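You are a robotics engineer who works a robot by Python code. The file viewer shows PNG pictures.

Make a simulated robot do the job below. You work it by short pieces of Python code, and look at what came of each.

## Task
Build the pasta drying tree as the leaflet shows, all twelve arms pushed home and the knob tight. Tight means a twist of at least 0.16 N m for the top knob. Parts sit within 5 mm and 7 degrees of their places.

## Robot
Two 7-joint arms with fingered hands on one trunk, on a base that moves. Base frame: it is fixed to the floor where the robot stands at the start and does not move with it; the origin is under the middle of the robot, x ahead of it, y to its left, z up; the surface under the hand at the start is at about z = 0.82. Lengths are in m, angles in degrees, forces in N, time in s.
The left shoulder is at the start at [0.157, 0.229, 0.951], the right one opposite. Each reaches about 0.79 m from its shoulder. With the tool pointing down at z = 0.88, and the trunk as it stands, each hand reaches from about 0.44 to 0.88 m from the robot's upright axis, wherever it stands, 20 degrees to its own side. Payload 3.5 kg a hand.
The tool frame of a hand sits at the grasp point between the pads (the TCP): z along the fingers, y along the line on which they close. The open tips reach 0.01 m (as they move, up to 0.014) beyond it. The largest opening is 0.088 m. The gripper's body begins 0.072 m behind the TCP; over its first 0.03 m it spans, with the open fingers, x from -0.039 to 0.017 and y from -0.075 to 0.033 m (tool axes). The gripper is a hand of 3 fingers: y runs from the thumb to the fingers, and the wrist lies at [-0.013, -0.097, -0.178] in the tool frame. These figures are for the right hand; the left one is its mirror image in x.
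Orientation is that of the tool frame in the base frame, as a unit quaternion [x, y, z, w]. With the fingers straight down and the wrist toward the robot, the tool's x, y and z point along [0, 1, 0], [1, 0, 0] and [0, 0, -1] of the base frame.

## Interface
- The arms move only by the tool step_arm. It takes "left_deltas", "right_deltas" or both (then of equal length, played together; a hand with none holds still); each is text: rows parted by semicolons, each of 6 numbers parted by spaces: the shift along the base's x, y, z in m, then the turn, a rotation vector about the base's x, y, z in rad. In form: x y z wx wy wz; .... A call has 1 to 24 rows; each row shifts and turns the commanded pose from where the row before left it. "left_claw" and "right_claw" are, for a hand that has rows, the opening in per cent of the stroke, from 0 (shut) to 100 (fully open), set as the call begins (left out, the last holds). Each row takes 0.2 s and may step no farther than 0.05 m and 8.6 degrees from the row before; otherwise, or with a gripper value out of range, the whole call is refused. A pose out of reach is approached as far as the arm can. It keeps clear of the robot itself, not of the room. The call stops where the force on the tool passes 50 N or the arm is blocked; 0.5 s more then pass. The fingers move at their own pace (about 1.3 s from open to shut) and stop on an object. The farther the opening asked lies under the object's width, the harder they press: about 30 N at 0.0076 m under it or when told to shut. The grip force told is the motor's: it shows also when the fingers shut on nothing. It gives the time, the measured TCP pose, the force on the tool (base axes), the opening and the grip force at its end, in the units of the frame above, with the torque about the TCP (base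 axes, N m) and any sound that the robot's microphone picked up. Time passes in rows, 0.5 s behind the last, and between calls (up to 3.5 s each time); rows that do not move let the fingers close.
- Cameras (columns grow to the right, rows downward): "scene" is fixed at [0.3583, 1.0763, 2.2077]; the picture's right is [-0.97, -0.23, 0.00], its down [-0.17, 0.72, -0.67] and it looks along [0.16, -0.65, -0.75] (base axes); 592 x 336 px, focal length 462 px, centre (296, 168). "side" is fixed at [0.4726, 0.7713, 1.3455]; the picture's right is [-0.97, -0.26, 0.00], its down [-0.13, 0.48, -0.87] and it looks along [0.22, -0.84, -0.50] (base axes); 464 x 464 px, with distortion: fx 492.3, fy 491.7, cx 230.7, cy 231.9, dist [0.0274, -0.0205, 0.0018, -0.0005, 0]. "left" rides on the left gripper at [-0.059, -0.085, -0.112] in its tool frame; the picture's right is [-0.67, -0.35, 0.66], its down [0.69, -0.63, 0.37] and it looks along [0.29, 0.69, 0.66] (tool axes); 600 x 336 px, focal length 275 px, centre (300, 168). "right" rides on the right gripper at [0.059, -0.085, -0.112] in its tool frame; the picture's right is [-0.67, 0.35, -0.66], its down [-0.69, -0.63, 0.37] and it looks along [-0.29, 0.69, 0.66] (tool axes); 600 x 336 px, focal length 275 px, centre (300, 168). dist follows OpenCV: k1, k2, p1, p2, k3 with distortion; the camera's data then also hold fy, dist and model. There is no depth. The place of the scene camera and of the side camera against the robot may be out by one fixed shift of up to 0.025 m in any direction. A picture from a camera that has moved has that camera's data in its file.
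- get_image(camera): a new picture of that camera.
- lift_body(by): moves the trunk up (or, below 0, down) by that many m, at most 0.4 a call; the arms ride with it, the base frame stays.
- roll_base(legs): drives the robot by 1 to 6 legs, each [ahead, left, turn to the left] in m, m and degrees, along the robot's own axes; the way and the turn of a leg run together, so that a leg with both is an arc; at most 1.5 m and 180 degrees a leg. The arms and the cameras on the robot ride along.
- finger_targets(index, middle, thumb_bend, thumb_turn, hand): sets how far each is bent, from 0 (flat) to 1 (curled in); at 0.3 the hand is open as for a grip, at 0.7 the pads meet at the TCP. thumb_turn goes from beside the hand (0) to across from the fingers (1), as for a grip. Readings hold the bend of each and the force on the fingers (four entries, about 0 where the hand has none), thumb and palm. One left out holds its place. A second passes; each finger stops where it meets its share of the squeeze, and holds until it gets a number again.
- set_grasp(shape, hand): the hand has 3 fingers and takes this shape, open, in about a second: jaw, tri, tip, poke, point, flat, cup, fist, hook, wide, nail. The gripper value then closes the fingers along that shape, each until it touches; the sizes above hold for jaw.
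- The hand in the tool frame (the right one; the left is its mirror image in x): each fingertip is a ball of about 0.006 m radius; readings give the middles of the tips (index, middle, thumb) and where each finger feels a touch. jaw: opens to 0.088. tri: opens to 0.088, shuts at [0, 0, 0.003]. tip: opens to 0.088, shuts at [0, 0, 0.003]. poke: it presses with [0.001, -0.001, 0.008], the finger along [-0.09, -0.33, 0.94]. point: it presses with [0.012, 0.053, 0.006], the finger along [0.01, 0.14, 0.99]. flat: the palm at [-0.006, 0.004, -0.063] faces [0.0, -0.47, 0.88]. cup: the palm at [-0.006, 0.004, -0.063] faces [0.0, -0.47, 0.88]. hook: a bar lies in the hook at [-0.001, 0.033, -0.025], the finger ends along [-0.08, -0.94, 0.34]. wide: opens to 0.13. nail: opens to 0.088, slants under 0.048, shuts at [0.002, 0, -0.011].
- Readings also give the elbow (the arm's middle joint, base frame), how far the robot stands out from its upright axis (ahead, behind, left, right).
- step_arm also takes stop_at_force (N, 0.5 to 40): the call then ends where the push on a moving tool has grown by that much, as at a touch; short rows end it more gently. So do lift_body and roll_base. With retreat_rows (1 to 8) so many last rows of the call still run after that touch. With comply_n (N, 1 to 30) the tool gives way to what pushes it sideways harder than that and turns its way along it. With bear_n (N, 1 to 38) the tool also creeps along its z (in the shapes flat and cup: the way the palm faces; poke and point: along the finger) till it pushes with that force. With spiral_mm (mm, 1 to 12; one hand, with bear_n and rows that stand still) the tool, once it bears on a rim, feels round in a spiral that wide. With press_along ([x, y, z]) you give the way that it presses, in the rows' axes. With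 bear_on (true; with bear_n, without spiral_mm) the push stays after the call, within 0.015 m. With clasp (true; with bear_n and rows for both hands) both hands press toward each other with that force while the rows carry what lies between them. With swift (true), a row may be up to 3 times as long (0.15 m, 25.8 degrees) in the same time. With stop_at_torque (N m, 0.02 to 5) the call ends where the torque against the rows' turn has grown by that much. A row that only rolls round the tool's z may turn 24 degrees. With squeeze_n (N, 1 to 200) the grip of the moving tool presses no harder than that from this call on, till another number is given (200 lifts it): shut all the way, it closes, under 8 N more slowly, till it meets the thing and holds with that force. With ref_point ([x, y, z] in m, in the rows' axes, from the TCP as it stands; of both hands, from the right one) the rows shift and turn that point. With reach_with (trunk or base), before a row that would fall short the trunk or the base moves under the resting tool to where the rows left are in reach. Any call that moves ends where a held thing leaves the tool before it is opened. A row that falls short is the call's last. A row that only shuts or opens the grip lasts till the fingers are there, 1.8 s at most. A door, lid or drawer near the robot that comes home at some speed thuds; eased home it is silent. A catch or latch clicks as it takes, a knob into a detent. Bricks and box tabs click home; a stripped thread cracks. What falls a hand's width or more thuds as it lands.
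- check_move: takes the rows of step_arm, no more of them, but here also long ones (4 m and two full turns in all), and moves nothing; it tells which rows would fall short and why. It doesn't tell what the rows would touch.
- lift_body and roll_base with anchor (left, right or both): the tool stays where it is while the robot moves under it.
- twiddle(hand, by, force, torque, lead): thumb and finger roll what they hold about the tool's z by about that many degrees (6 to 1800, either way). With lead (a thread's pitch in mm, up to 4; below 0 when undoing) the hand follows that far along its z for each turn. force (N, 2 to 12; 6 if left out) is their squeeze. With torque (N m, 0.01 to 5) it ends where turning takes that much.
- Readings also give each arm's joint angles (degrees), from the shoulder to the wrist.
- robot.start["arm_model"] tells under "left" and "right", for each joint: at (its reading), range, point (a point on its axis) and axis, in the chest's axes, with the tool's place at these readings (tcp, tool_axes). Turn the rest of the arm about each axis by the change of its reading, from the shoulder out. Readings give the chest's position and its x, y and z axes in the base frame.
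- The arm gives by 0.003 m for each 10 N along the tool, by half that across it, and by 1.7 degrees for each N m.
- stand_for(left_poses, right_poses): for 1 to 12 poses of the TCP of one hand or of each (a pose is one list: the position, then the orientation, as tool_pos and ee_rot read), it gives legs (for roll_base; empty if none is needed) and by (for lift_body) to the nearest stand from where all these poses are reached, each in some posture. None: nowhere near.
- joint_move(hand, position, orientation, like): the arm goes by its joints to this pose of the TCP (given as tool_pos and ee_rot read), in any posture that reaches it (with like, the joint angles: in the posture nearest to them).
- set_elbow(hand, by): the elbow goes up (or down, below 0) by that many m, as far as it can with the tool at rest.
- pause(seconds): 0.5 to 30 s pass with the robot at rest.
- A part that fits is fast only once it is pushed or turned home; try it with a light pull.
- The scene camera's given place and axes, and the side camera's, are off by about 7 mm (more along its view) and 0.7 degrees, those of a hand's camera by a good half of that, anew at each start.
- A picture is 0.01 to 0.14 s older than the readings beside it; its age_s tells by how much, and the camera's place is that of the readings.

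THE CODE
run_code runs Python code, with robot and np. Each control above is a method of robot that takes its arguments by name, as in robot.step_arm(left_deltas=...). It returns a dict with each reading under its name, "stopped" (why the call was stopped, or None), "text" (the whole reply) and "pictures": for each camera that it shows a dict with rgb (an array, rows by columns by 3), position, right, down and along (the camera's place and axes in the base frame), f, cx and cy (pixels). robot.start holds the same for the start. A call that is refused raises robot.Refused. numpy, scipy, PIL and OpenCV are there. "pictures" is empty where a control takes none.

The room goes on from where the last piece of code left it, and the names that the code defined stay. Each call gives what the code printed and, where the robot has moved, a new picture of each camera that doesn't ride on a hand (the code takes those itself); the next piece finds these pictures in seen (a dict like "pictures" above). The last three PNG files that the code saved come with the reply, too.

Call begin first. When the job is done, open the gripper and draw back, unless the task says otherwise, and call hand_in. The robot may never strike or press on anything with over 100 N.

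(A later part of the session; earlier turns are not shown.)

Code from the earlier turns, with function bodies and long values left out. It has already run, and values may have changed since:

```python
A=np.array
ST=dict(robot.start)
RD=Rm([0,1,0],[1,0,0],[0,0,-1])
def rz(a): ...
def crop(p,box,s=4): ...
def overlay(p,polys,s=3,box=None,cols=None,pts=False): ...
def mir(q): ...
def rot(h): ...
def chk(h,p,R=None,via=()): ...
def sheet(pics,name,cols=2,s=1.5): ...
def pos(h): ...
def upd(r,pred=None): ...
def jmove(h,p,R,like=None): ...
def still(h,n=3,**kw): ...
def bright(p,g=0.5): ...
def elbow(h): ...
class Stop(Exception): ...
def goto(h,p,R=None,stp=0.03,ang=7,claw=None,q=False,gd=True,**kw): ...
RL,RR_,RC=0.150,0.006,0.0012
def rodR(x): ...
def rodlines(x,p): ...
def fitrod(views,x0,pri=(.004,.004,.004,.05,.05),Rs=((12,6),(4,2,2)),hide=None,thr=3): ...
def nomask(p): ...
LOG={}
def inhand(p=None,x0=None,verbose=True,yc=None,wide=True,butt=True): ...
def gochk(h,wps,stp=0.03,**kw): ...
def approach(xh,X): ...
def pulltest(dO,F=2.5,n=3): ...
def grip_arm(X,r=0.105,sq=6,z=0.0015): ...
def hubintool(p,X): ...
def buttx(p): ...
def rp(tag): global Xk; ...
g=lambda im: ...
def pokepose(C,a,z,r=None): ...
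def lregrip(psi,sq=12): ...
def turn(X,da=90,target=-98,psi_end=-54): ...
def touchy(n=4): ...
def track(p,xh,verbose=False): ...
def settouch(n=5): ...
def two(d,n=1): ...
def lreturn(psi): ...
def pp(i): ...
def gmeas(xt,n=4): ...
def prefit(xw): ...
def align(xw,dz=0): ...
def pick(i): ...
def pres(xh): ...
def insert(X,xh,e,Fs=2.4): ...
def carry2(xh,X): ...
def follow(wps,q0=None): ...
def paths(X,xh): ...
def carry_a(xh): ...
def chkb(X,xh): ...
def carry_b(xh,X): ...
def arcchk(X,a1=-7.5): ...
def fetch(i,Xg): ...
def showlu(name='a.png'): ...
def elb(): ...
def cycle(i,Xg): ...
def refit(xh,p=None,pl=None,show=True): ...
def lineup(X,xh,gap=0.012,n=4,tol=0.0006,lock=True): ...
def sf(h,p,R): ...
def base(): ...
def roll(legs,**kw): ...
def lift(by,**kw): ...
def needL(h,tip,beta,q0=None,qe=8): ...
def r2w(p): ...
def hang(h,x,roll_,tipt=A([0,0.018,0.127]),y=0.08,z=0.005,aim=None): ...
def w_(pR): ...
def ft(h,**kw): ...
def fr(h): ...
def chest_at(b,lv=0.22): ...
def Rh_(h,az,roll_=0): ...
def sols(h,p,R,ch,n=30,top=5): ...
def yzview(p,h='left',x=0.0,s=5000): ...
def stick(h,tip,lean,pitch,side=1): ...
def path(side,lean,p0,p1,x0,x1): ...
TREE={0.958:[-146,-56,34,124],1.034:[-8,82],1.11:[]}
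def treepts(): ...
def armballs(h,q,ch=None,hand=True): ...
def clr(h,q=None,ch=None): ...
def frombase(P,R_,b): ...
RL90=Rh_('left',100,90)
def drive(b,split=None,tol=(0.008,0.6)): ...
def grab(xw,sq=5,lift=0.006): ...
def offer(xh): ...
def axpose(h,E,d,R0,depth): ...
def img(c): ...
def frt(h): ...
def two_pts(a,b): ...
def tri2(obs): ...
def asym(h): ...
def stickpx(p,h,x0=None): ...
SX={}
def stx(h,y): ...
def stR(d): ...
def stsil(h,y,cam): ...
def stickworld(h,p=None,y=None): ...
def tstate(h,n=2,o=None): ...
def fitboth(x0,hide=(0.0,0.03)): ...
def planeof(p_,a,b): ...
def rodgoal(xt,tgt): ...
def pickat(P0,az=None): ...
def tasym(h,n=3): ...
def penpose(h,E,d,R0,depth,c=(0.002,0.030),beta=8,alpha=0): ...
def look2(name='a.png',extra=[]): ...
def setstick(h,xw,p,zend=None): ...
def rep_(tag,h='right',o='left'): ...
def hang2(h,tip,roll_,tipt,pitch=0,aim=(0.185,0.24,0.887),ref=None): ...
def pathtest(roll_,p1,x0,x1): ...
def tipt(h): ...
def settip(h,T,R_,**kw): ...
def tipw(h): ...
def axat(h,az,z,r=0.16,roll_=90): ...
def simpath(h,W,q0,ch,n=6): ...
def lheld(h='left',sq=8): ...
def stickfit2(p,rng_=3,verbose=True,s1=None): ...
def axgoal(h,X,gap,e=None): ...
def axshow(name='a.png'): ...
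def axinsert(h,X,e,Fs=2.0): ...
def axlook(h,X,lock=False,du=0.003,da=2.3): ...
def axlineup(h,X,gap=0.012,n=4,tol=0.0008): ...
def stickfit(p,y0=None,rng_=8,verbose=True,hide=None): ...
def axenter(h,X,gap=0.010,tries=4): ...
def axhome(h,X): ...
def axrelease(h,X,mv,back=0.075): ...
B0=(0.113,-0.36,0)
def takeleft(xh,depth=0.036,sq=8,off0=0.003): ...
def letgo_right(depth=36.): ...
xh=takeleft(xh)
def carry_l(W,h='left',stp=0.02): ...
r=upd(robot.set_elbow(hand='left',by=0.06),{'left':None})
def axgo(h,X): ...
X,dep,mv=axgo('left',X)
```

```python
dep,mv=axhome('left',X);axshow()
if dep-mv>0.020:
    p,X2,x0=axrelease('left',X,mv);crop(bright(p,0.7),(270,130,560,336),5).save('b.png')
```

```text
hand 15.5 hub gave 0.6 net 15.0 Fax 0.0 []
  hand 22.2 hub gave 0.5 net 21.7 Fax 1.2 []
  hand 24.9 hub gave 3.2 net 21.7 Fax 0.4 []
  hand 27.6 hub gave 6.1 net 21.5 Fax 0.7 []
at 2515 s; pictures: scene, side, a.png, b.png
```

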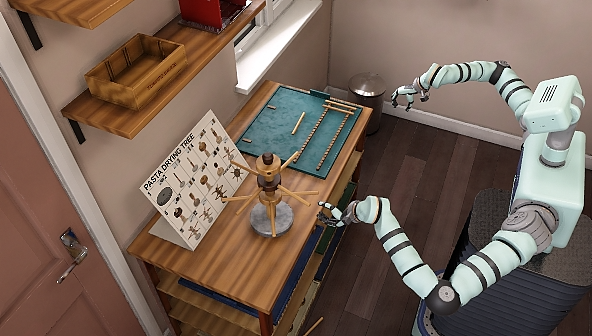

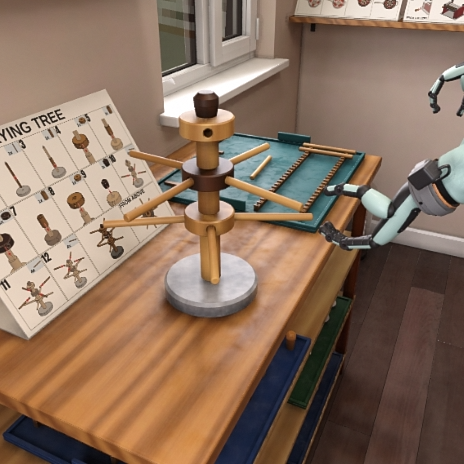

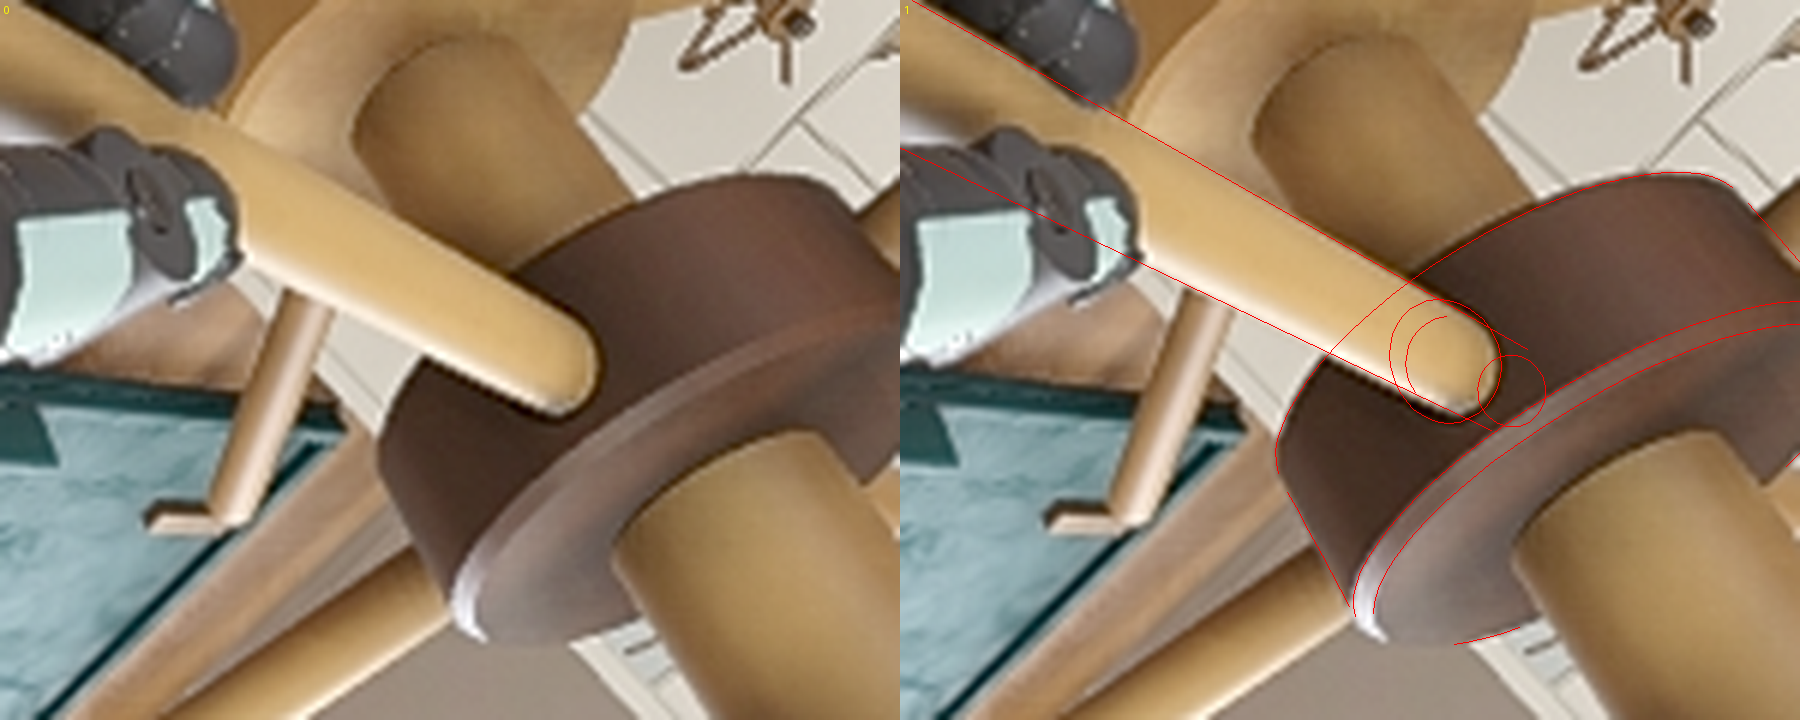

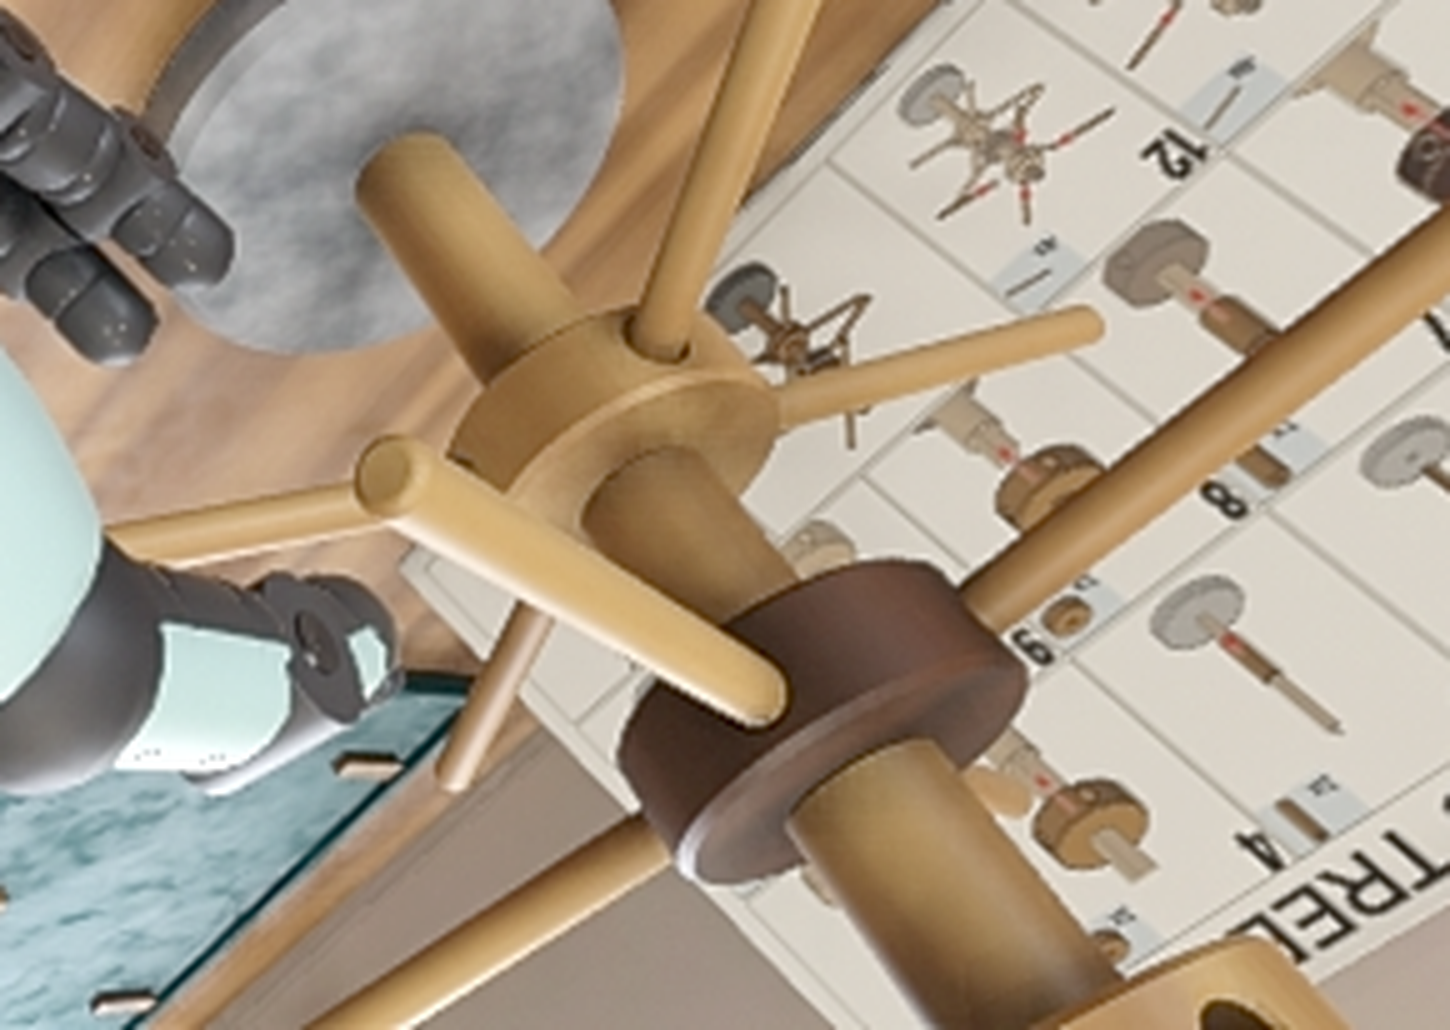

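```python
TREE[1.034]=[-13,77,-103,167]
still('left',1,claw=24,q=True)
gochk('left',[(pos('left')+[-0.04,0,0.06],rot('left'))])
c=base();print(c)
P,R_=frombase(A([0.66,-0.17,1.08]),RL90,B0);print(P)
jmove('left',P,R_,like=[64,66,-44,75,-74,104,-113])
print(A(ST['left_joint angles']).round(),clr('left'))
```

```text
[-0.1848 -0.0522  0.    ]
[0.3622 0.1378 1.08  ]
left t=2521 pos [0.3621 0.1379 1.08  ] ypr [-169.6   89.8   90.3] F [ 1.4  0.2 -0.7] T [-0.01  0.03 -0.02] open 0.0197 grip 0.1 q [72, 77, -57, 92, -62, 69, -79] | stops so far: 1
[ 73.  78. -57.  93. -62.  70. -79.] (np.float64(0.124), np.float64(0.231))
at 2521 s; pictures: scene, side
```

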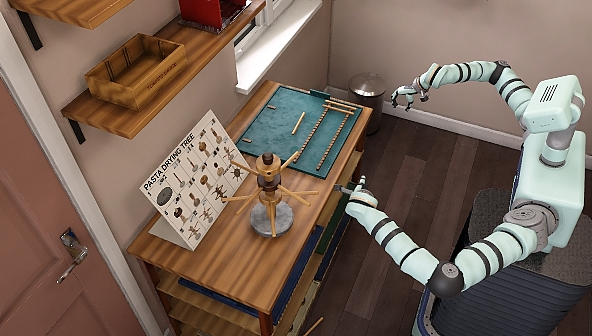

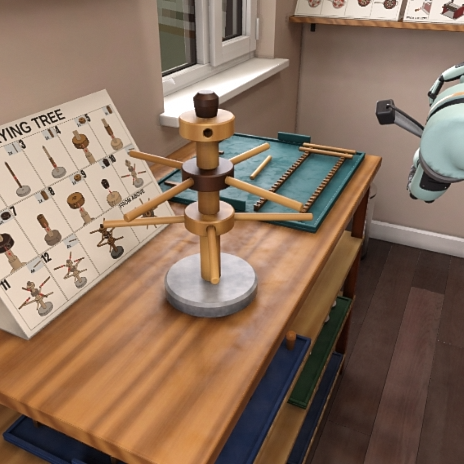

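```python
drive((-0.185,-0.36,0),tol=(0.02,1));drive(B0);print(pos('left'),pos('right'),clr('left'))
gochk('right',[(A([0.68,-0.47,0.98]),rz(30)*RD)])
xh=pick(10); xh=offer(xh)
xh=takeleft(xh,off0=0.0015);letgo_right()
```

```text
base [-0.186 -0.364  0.1  ]  []
base [ 0.11  -0.357 -0.1  ]  []
[ 0.6571 -0.1704  1.0813] [ 0.6549 -0.6603  1.0197] (np.float64(0.093), np.float64(0.188))
  rod 10 off mm [-0.6  0.4  0. ] 0.05 [0.22, 0.12]
  before closing: off mm [-1.3 -0.2  1. ] ends [0.19, 0.25]
  before closing: off mm [-0.6 -0.2  0.6] ends [0.31, 0.09]
  before closing: off mm [0.9 0.2 0. ] ends [0.72, 0.07]
  grip: TCP z 0.8470 touch z [3.  3.3 2.8] yc 0.4 image z 3.0 tip [75.8  0.6  3.8] az,el [ 0.1 -0.6] [0.11, 0.19] [3.1, 2.9, 6.3]
  grip: TCP z 0.8529 touch z [2.9 3.2 3. ] yc 0.4 image z 3.1 tip [75.8  0.6  5.5] az,el [ 0.2 -1.7] [0.18, 0.2] [3.1, 3.0, 6.2]
Traceback (most recent call last):
  File "code311", line 3, in <module>
    xh=pick(10); xh=offer(xh)
                    ~~~~~^^^^
  File "code238", line 4, in offer
    if not held(5): raise Stop('hold lost')
                    ^^^^^^^^^^^^^^^^^^^^^^^
Stop: hold lost
at 2548 s; pictures: scene, side
```

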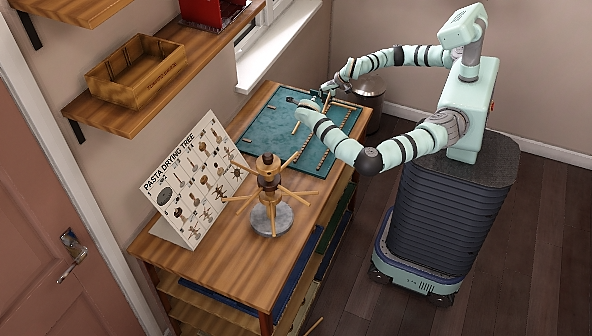

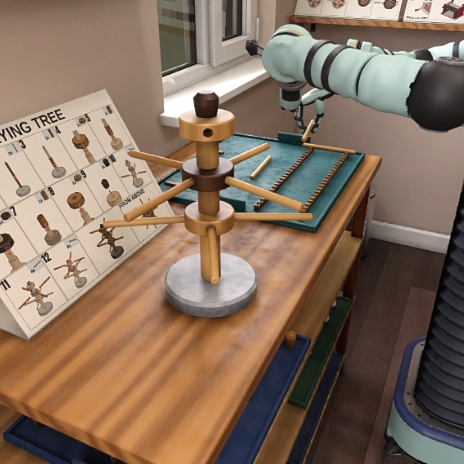

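```python
frt('right');p=img('right');pl=img('left')
sheet([crop(bright(pl,0.7),(270,60,570,326),3),crop(bright(p,0.7),(130,50,430,316),3)],'a.png',s=1)
```

```text
right tips [[7.8, 9.1, 3.7], [-6.9, 9.2, 3.7], [0.8, -10.6, 2.8]] F [3.2, 3.0, 6.1] touch [[8.0, 4.8, 2.9], [-7.8, 5.9, 2.6], [-0.4, -6.8, 3.4]] open 0.0040 grip 4.8 Fw [ 0.  -0.1 -0.1]
at 2548 s; pictures: a.png
```

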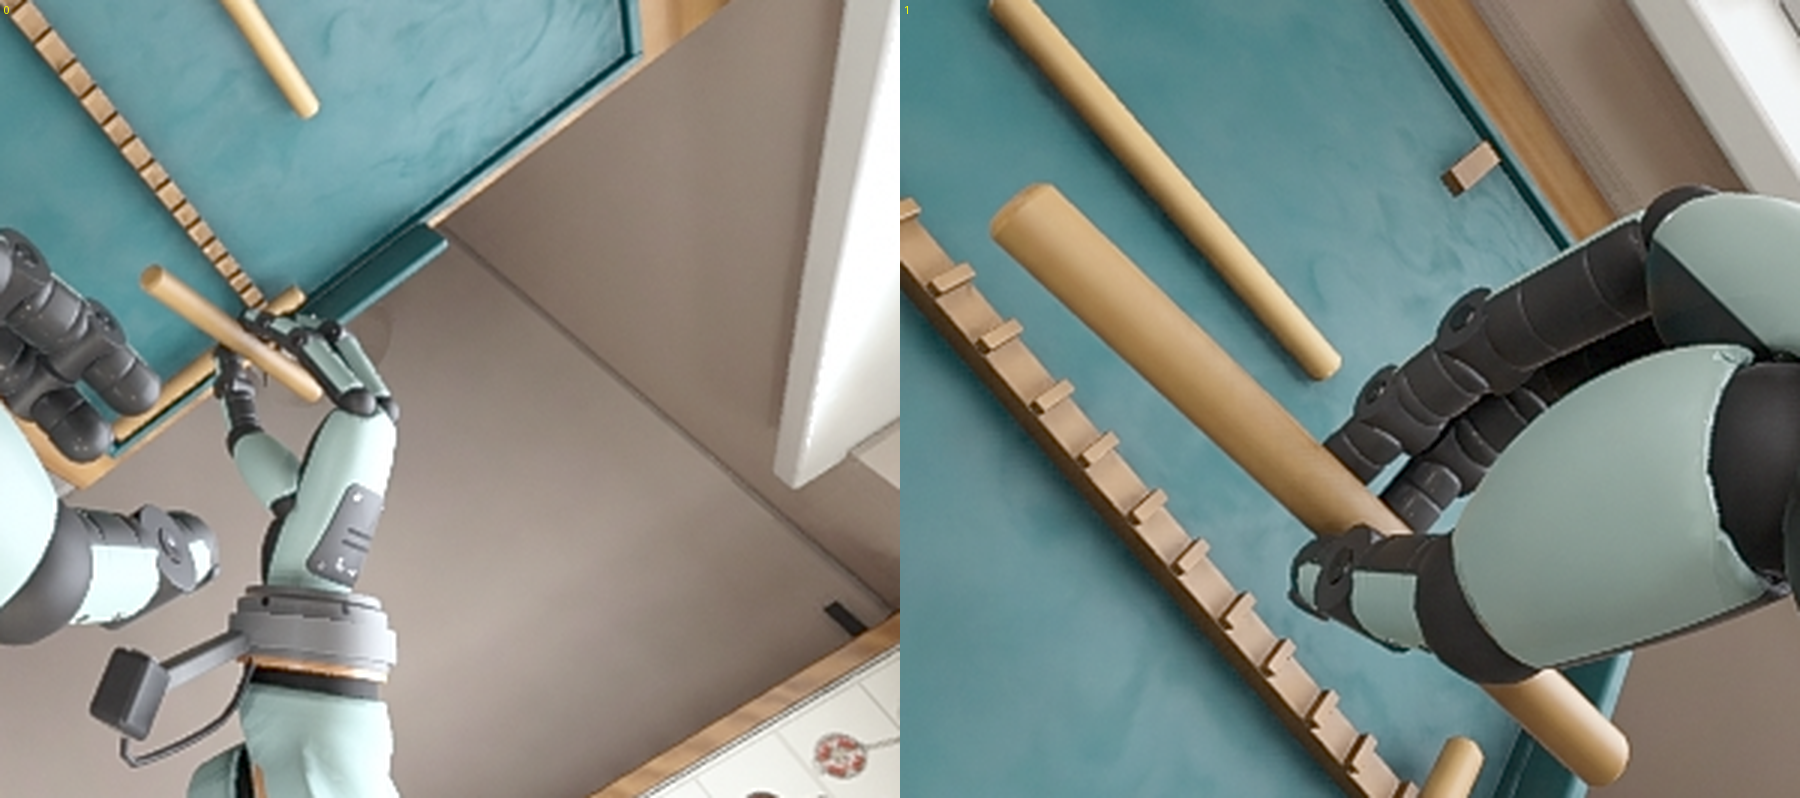

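```python
def held(sq=4):
    ff=ST['right_finger forces'];return ff[4]>0.55*sq and ff[0]>0.12*sq and ff[1]>0.12*sq and 0.003<ST['right_opening']<0.011
xh,q=inhand(None,xh,yc=LOG['yc'],wide=True)
xh=takeleft(xh,off0=0.0015);letgo_right()
```

```text
in hand: tip [76.   2.2  4.6] grip yz [0.4 3.6] az,el 1.34 -0.7 ends [0.04, 0.04] scores 35.0 17.7 4.7
  left asym -1.9000000000000004 [[-2.7, 3.1, 2.7], [6.0, 5.0, 4.2], [0.4, -5.9, 3.3]] off 1.5 right z 4.1
  left tips [[-6.8, 5.0, 2.2], [8.4, 8.0, 4.5], [0.5, -10.2, 3.2]] F [0.8, 6.1, 6.4] touch [[-2.6, 2.5, 2.8], [5.8, 4.7, 3.1], [1.7, -6.0, 3.1]] open 0.0020 grip 5.7 Fw [ 0.8 -0.5 -0.1]
  stick left grip [0.3 0.7 3. ] tilt,overlap [-0.1 -1.5 38.7] tip [  0.1  -2.2 114.3] wrist->tip 0.3075
at 2566 s; pictures: scene, side, a.png
```

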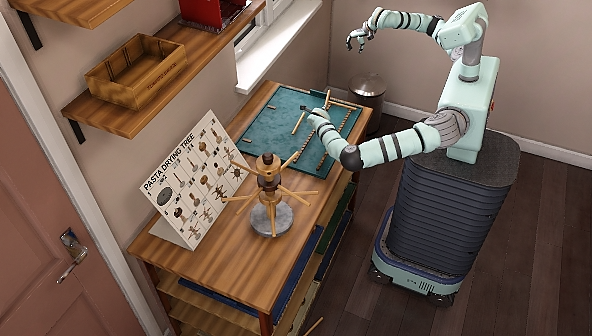

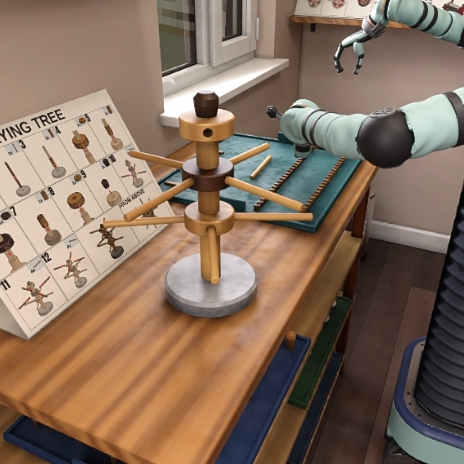

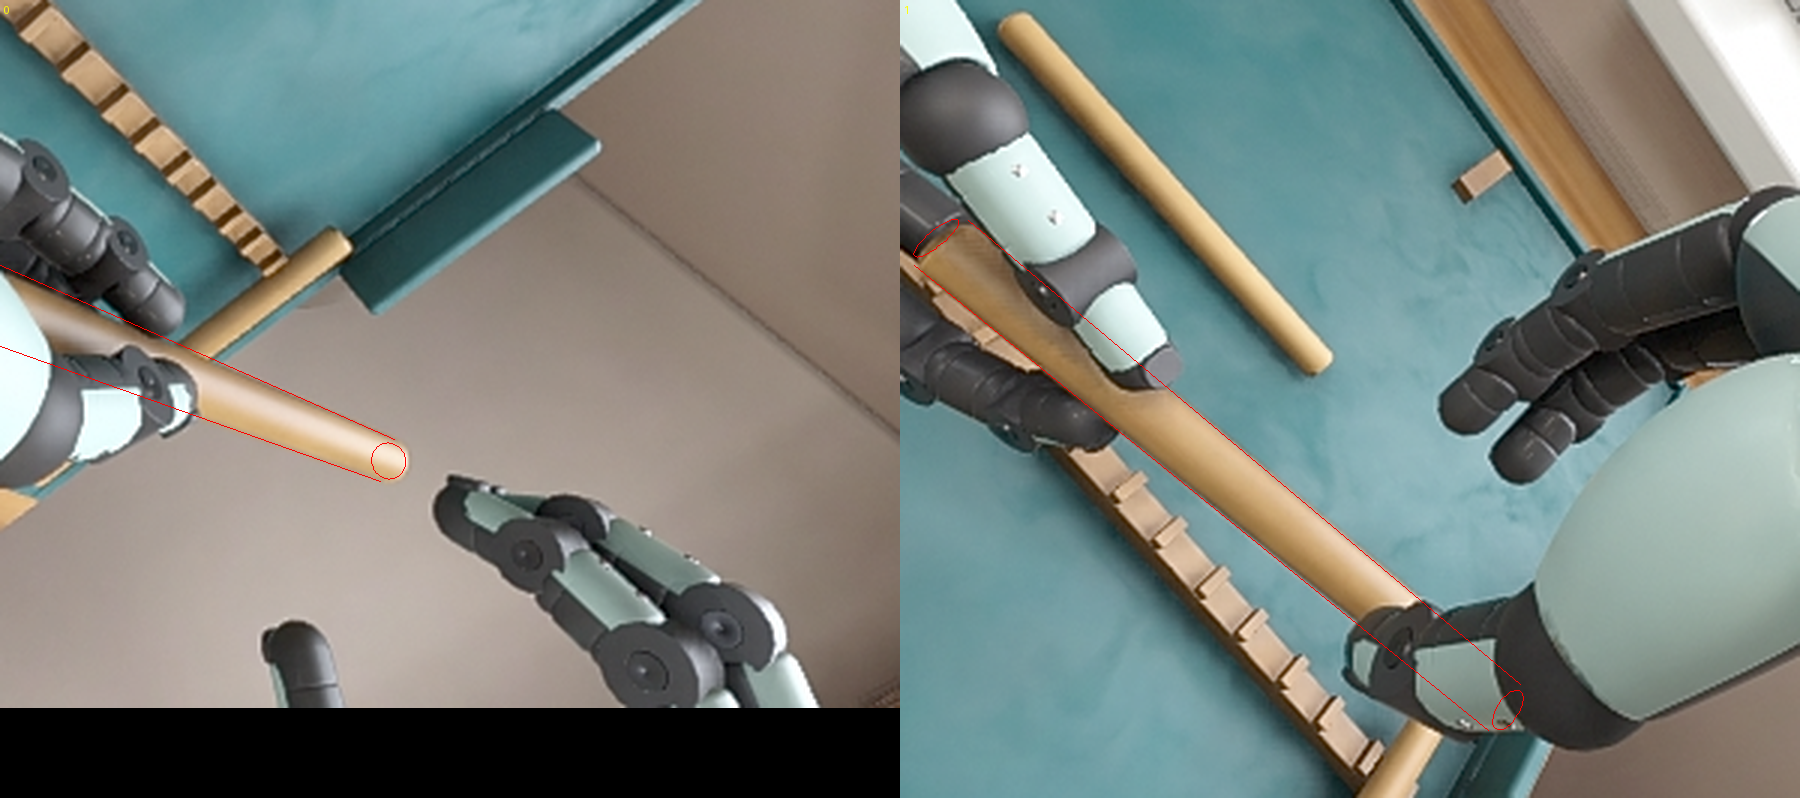

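```python
frt('left')
for k in range(4):
    still('left',4,q=True);stickfit2(img('left'));frt('left')
```

```text
left tips [[-6.8, 5.0, 2.2], [6.7, 7.1, 4.2], [0.1, -9.5, 3.3]] F [2.0, 7.7, 7.7] touch [[-3.0, 3.4, 3.4], [5.1, 5.3, 3.7], [1.0, -5.0, 3.3]] open 0.0016 grip 6.1 Fw [-0.1  0.2 -0.2]
  stick left tilt -1.1 -2.1 gy -0.8 tip [ -3.2  -5.  115.5]
  left tips [[-6.5, 6.0, 3.0], [8.2, 7.7, 4.5], [0.0, -11.0, 2.7]] F [1.3, 6.9, 6.9] touch [[-3.3, 3.1, 3.5], [6.3, 5.5, 3.9], [0.7, -5.0, 3.2]] open 0.0032 grip 6.7 Fw [-0.9 -0.7  0.2]
  stick left tilt -0.3 -2.3 gy -1.0 tip [ -1.5  -5.4 115.6]
  left tips [[-7.7, 4.9, 2.6], [8.2, 7.7, 4.5], [0.0, -11.0, 2.7]] F [1.3, 6.6, 7.0] touch [[-3.3, 2.9, 2.6], [5.9, 5.9, 4.2], [1.4, -5.9, 3.6]] open 0.0022 grip 7.0 Fw [-0.6  0.8 -0.3]
  stick left tilt -0.2 -2.3 gy -1.0 tip [ -1.5  -5.4 115.6]
  left tips [[-7.7, 4.9, 2.6], [8.2, 7.7, 4.5], [0.0, -11.0, 2.7]] F [1.1, 6.5, 7.0] touch [[-2.7, 3.1, 2.6], [6.0, 4.9, 4.3], [1.2, -5.8, 2.7]] open 0.0022 grip 6.9 Fw [ 0.5  0.3 -0.2]
  stick left tilt -0.2 -2.3 gy -1.0 tip [ -1.5  -5.4 115.6]
  left tips [[-7.7, 4.9, 2.6], [8.2, 7.7, 4.5], [0.0, -11.0, 2.7]] F [1.2, 6.7, 7.0] touch [[-2.8, 3.5, 2.9], [6.1, 5.5, 4.0], [2.0, -5.9, 2.8]] open 0.0022 grip 6.6 Fw [-0.3  0.  -0.6]
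at 2570 s; pictures: scene, side
```

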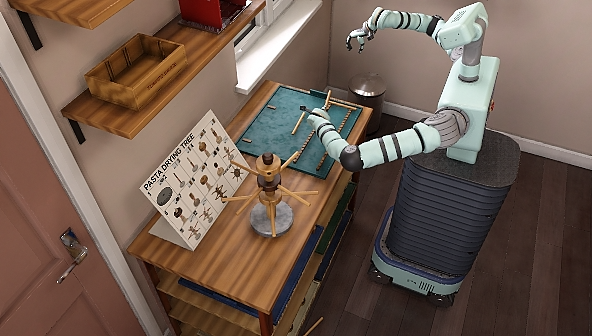

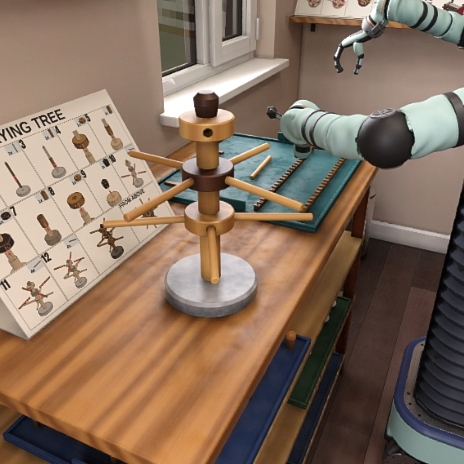

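```python
RLs=Rh_('left',90,90);RRs=Rh_('right',-90,90);print(RRs.as_matrix().round(2))
PLs=A([0.68,-0.32,0.945])
print(chk('left',PLs,RLs))
PRs=A([0.68,-0.32-0.117-0.03,0.945])
print(A(ST['right_joint angles']).round(),mir(ST['left_joint angles']))
W=[(pos('right'),rot('right')),(A([0.68,-0.55,0.98]),Rh_('right',-110,90)),(PRs,RRs),(PRs+[0,0.07,0],RRs)]
simpath('right',W,ST['right_joint angles'],None)
print(chk('right',*W[-1],via=W[1:-1]))
```

```text
[[ 1.  0. -0.]
 [ 0.  0.  1.]
 [ 0. -1.  0.]]
every row is in reach
[  60.   70.  -33.  109.   90. -104.   87.] [ 67.5  49.9  66.7  86.  -73.4  45.3 -67.9]
   [ 0.68 -0.55  0.98] e 0.0000 m 24 [ 48.  63. -34.  91. 129. -67. 148.] elbow [ 0.35 -0.83  1.06] clr (np.float64(0.642), np.float64(0.085))
   [ 0.68  -0.467  0.945] e 0.0000 m 29 [ 57.  46. -39.  74. 135. -84. 136.] elbow [ 0.4  -0.76  1.03] clr (np.float64(0.567), np.float64(0.05))
   [ 0.68  -0.397  0.945] e 0.0000 m 31 [ 61.  40. -42.  75. 128. -78. 141.] elbow [ 0.42 -0.73  1.02] clr (np.float64(0.498), np.float64(0.05))
every row is in reach
at 2570 s; pictures: scene, side
```

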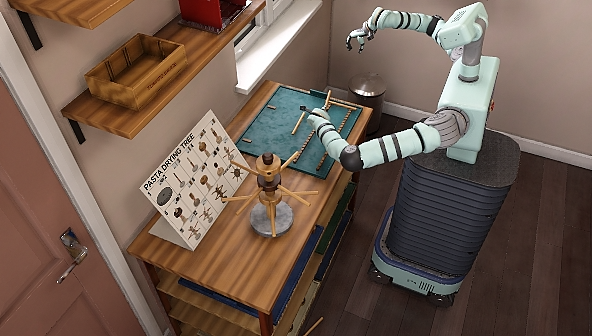

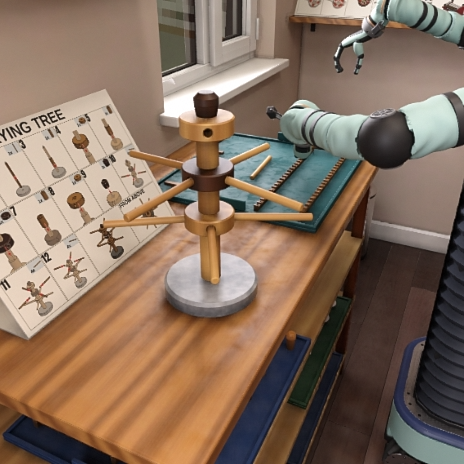

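```python
gochk('left',[(PLs,RLs)],stp=0.012,ang=4);stickfit2(img('left'))
still('right',1,claw=24,q=True)
gochk('right',[(A([0.68,-0.56,0.98]),Rh_('right',-110,90)),(PRs,RRs)],stp=0.025);print(A(ST['right_joint angles']).round(),clr('right'))
def fit2(hold='left',hide=(0.0,0.055)):
    p=img('right');pl=img('left');ph=pl if hold=='left' else p;stickfit2(ph,verbose=False);x=fitrod([nomask(p),nomask(pl)],stickworld(hold,ph),hide=hide,Rs=((6,4),(3,2,2)));return x,p,pl
def show2(x,p,pl,name='a.png'):
    sheet([overlay(bright(pl,0.7),rodlines(x,pl),3,box=(250,100,550,336),cols=['red']),overlay(bright(p,0.7),rodlines(x,p),3,box=(50,100,350,336),cols=['red'])],name,s=1)
x,p,pl=fit2();show2(x,p,pl);print(x,stickworld('left',pl))
```

```text
stick left tilt -0.4 -1.3 gy -1.0 tip [ -1.8  -3.6 115.6]
[ 56.  46. -36.  76. 134. -85. 139.] (np.float64(0.567), np.float64(0.054))
[ 0.6752 -0.2836  0.944  -1.5236  0.0571] [ 0.6803 -0.2846  0.9456 -1.5567  0.0344]
at 2580 s; pictures: scene, side, a.png
```

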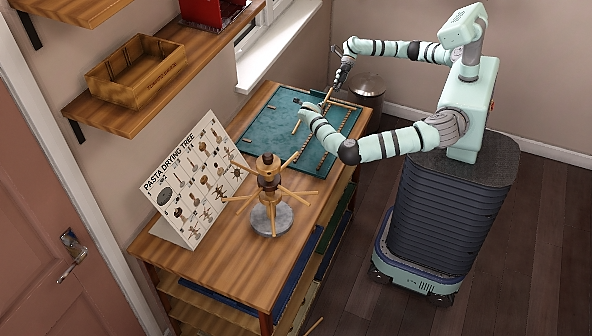

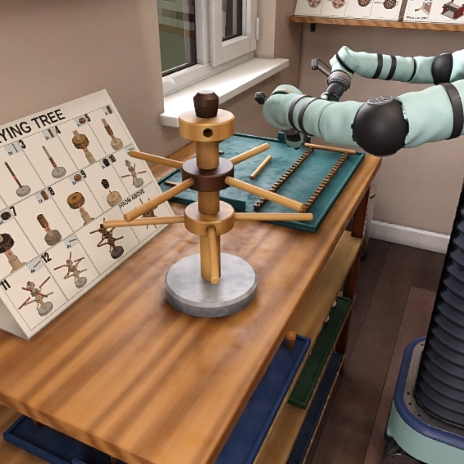

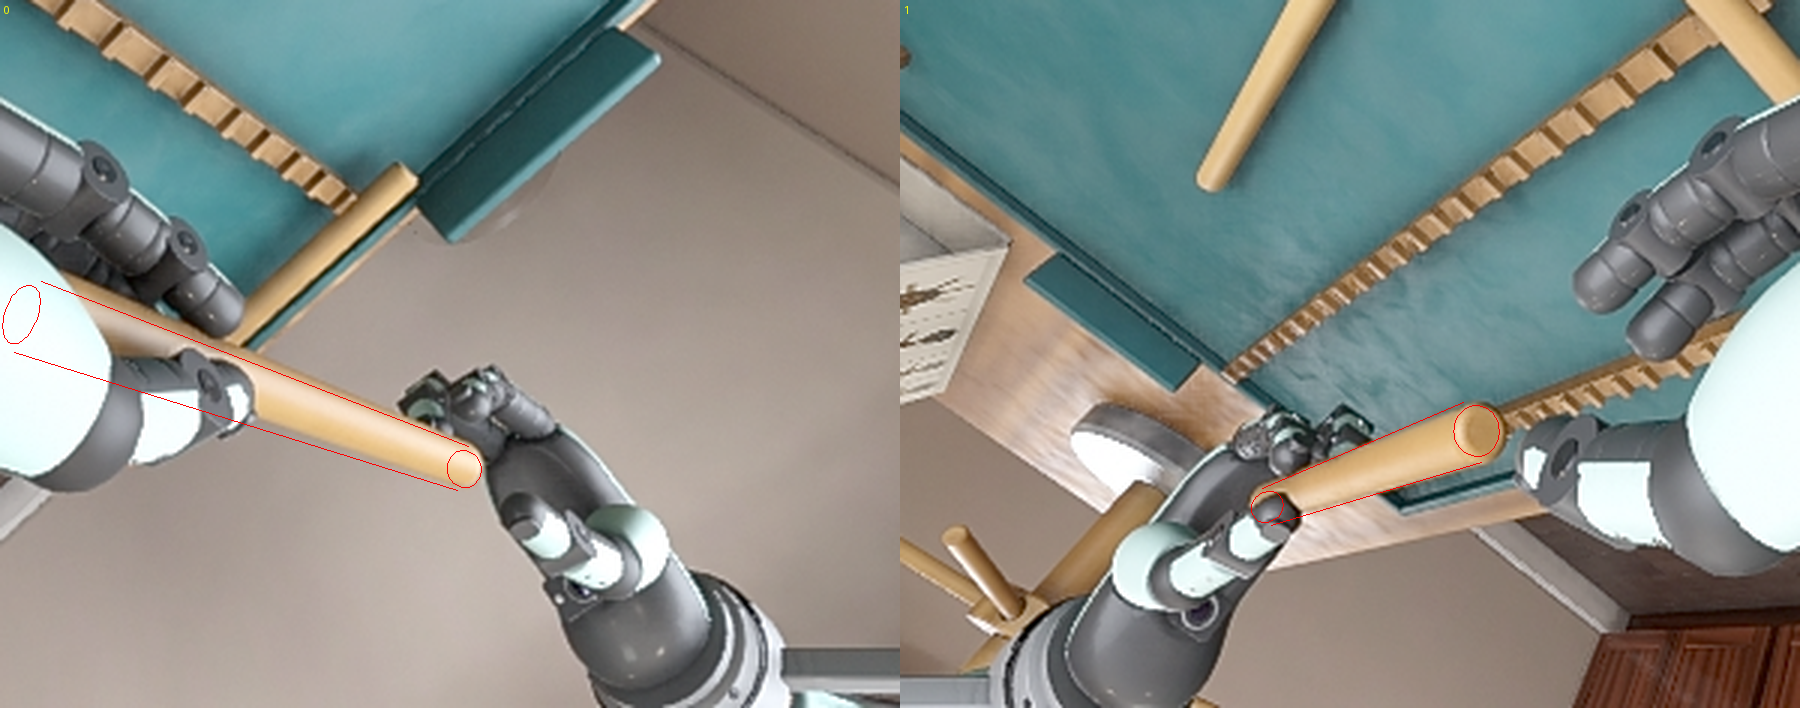

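```python
def takeax(h,E,d,R0,depth=0.036,sq=8,off0=0.0,n=5,tol=1.3):
    s=1 if h=='left' else -1;off=A([s*off0,0,0.])
    for k in range(n):
        P,R_=axpose(h,E,d,R0,depth);r=goto(h,P+R_.apply(off),R_,stp=0.01,ang=4,stop_at_force=2.5,q=True)
        if r['stopped']: raise Stop('touch')
        still(h,1,claw=0,squeeze_n=4,q=True);still(h,2,claw=0,squeeze_n=4,q=True);a,t=tasym(h,5);f=A([ST[h+'_finger forces'][i] for i in(0,1,4)])
        print(' ',h,'asym',None if a is None else round(a,1),None if t is None else t.round(1).tolist(),'F',f,'off %.1f'%(s*off[0]*1000))
        if a is not None and abs(a)<tol and f[:2].min()>0.25*f[2]:
            still(h,2,claw=0,squeeze_n=sq,q=True);frt(h);return s*off[0]
        still(h,2,claw=24,q=True)
        if a is None: a=-4 if f[0]<f[1] else 4
        off[0]-=s*np.clip(a*0.0004,-0.0015,0.0015)
    raise Stop('asym')
E=x[:3]+rodR(x).apply([RL,0,0]);d=-rodR(stickworld('left',pl)).apply([1,0,0])
offR=takeax('right',E,d,RRs,0.036);frt('left')
x,p,pl=fit2();show2(x,p,pl)
```

```text
right asym -2.3 [[3.1, 3.0, 3.2], [-5.2, 5.3, 3.3], [-1.2, -5.1, 3.2]] F [1.4 3.8 4.2] off 0.0
  right asym -0.3 [[4.2, 5.8, 2.6], [-5.2, 6.1, 3.0], [-0.1, -4.1, 2.9]] F [2.1 3.  4.1] off 0.9
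  right tips [[6.6, 8.6, 4.1], [-7.6, 8.7, 2.9], [0.3, -6.9, 2.9]] F [3.1, 3.4, 5.6] touch [[4.2, 5.5, 4.4], [-4.8, 6.7, 3.6], [-0.4, -4.4, 2.7]] open 0.0032 grip 5.7 Fw [ 0.3  0.6 -0.7]
  left tips [[-7.7, 4.9, 2.6], [7.7, 7.0, 4.0], [0.0, -11.0, 2.7]] F [1.3, 6.8, 7.0] touch [[-4.6, 1.9, 3.1], [6.6, 5.0, 4.2], [0.8, -5.0, 3.5]] open 0.0027 grip 7.0 Fw [ 0.2 -0.6 -0.1]
at 2594 s; pictures: scene, side, a.png
```

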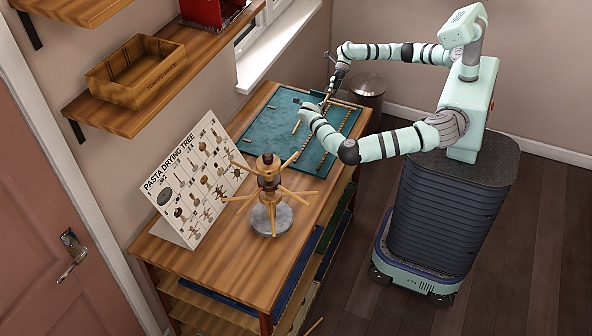

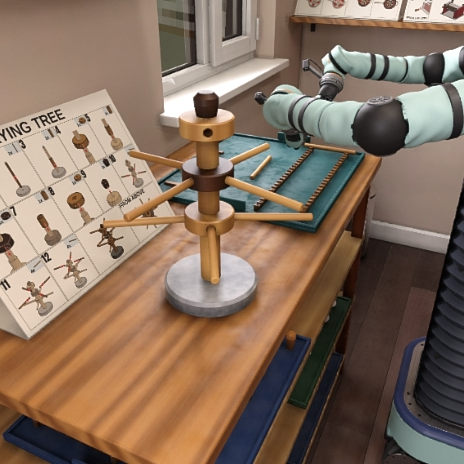

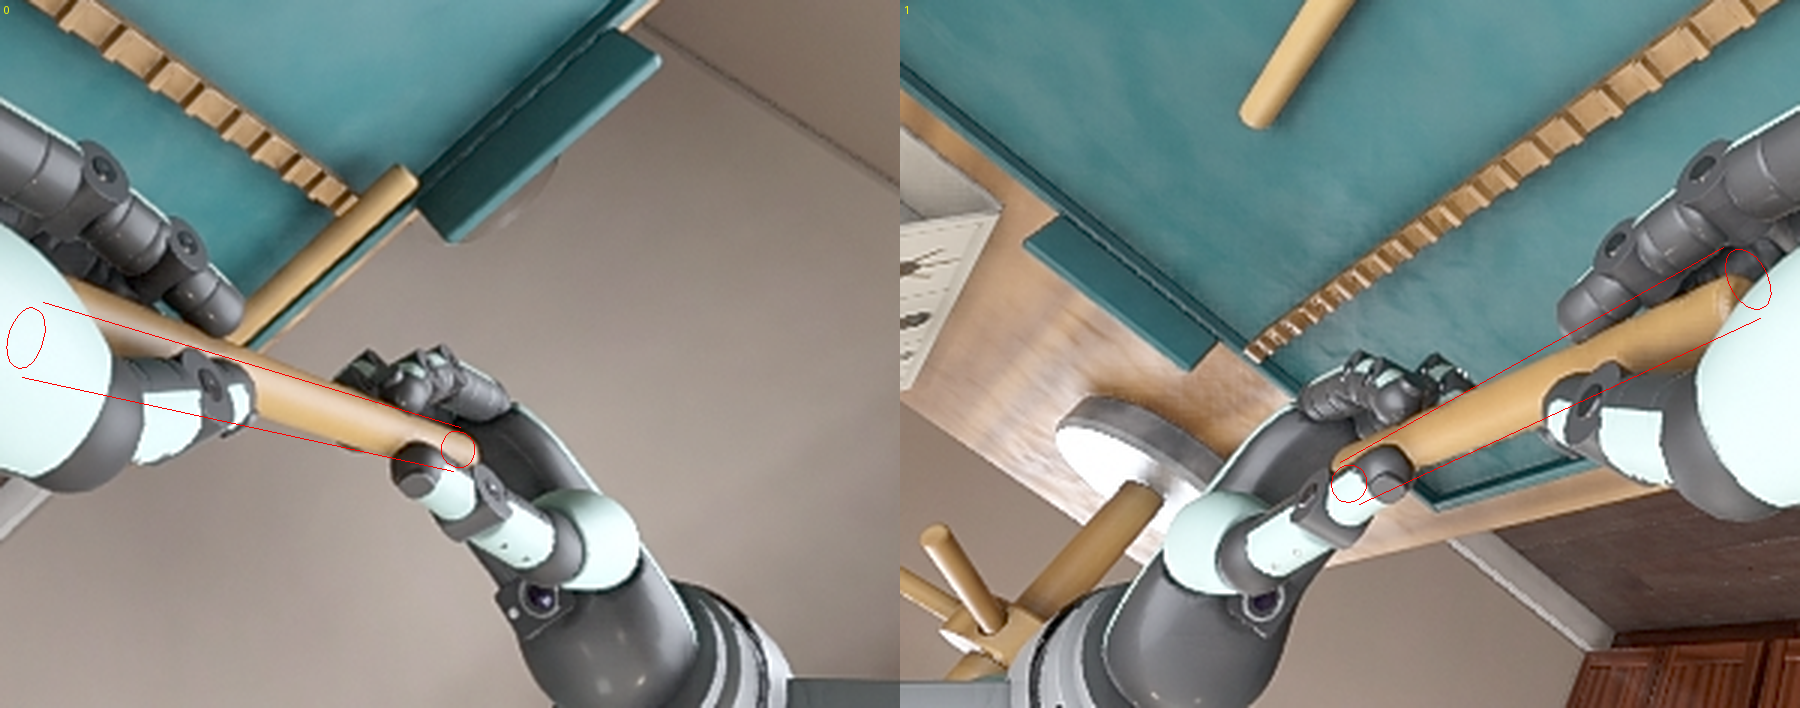

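```python
Rl=rot('left');El=pos('left')+Rl.apply([0,0,0.003-0.036]);dl=Rl.apply([0,0,1])
still('right',2,claw=0,squeeze_n=8,q=True);frt('right')
still('left',2,claw=24,q=True);frt('right')
offL=takeax('left',El,dl,Rl,0.036,off0=0.0008);frt('right')
```

```text
right tips [[6.6, 8.6, 4.1], [-7.6, 8.7, 2.9], [0.3, -6.9, 2.9]] F [3.3, 3.9, 6.1] touch [[4.0, 5.7, 3.1], [-5.6, 7.5, 4.2], [-0.2, -4.1, 2.3]] open 0.0032 grip 5.9 Fw [-0.5  0.1  0.3]
  right tips [[6.6, 8.6, 4.1], [-7.6, 8.7, 2.9], [0.3, -6.9, 2.9]] F [3.1, 3.8, 5.8] touch [[3.8, 5.9, 4.0], [-5.2, 7.5, 4.8], [-0.1, -3.9, 3.1]] open 0.0033 grip 5.8 Fw [-0.1 -0.2 -0.5]
  left asym -1.2 [[-2.8, 3.9, 3.1], [5.2, 5.1, 3.0], [1.0, -4.8, 3.1]] F [1.5 2.2 2.9] off 0.8
  left tips [[-7.2, 5.9, 2.8], [7.1, 9.0, 2.7], [0.1, -9.4, 2.6]] F [1.6, 4.4, 5.4] touch [[-4.4, 3.6, 2.8], [4.8, 4.9, 3.7], [1.9, -4.6, 2.9]] open 0.0046 grip 6.3 Fw [-0.4 -0.9 -1.3]
  right tips [[7.1, 8.5, 2.7], [-7.6, 8.7, 2.9], [-0.6, -8.0, 1.6]] F [3.6, 4.7, 6.5] touch [[2.7, 6.0, 2.6], [-4.9, 6.8, 4.3], [-1.0, -3.9, 2.4]] open 0.0041 grip 6.2 Fw [ 0.4 -0.2  0.1]
at 2602 s; pictures: scene, side
```

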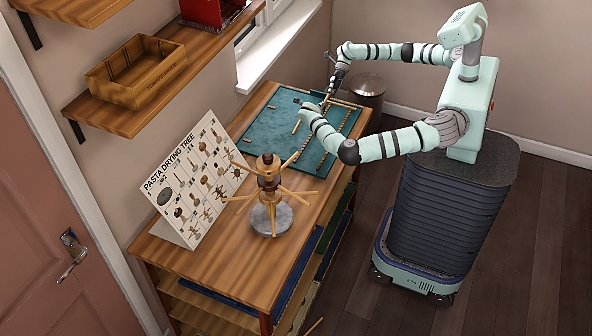

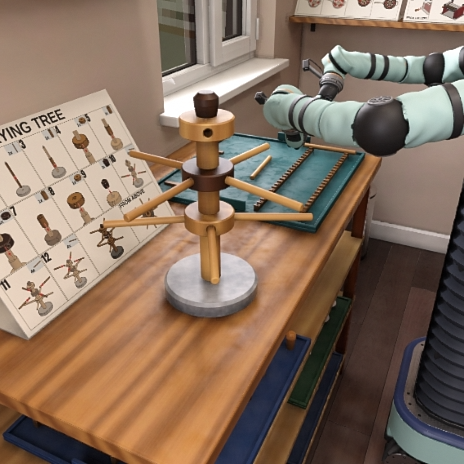

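```python
def takeax(h,E,d,R0,depth=0.036,sq=8,off0=0.0,n=6,tol=0.9,a0=0.3):
    s=1 if h=='left' else -1;off=A([s*off0,0,0.])
    for k in range(n):
        P,R_=axpose(h,E,d,R0,depth);r=goto(h,P+R_.apply(off),R_,stp=0.01,ang=4,stop_at_force=2.5,q=True)
        if r['stopped']: raise Stop('touch')
        still(h,1,claw=0,squeeze_n=4,q=True);still(h,2,claw=0,squeeze_n=4,q=True);a,t=tasym(h,5);f=A([ST[h+'_finger forces'][i] for i in(0,1,4)])
        print(' ',h,'asym',None if a is None else round(a,1),None if t is None else t.round(1).tolist(),'F',f,'off %.1f'%(s*off[0]*1000))
        if a is not None and abs(a-a0)<tol and f[:2].min()>0.3*f[2]:
            still(h,2,claw=0,squeeze_n=sq,q=True);still(h,4,q=True);frt(h);return s*off[0]
        still(h,2,claw=24,q=True)
        if a is None: a=-4 if f[0]<f[1] else 4
        off[0]-=s*np.clip((a-a0)*0.0004,-0.0015,0.0015)
    raise Stop('asym')
still('left',2,claw=24,q=True)
offL=takeax('left',El,dl,Rl,0.036,off0=0.0018);frt('right')
```

```text
left asym 0.6 [[-4.9, 4.5, 2.9], [2.5, 3.9, 3.2], [-0.9, -4.9, 3.0]] F [2.8 1.4 3.9] off 1.8
  left tips [[-7.0, 9.2, 4.1], [6.6, 5.5, 3.2], [0.2, -9.5, 2.2]] F [6.1, 3.3, 7.7] touch [[-4.9, 5.7, 2.2], [3.7, 4.3, 2.9], [-1.5, -4.0, 2.8]] open 0.0028 grip 8.2 Fw [-0.  -0.3  0.8]
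  right tips [[7.1, 8.5, 2.7], [-7.5, 7.4, 3.0], [-1.2, -7.8, 3.4]] F [4.0, 5.5, 7.4] touch [[4.2, 5.8, 2.8], [-4.7, 5.8, 4.1], [-0.4, -3.6, 1.8]] open 0.0038 grip 8.4 Fw [-0.5  0.3  0.1]
at 2610 s; pictures: scene, side
```

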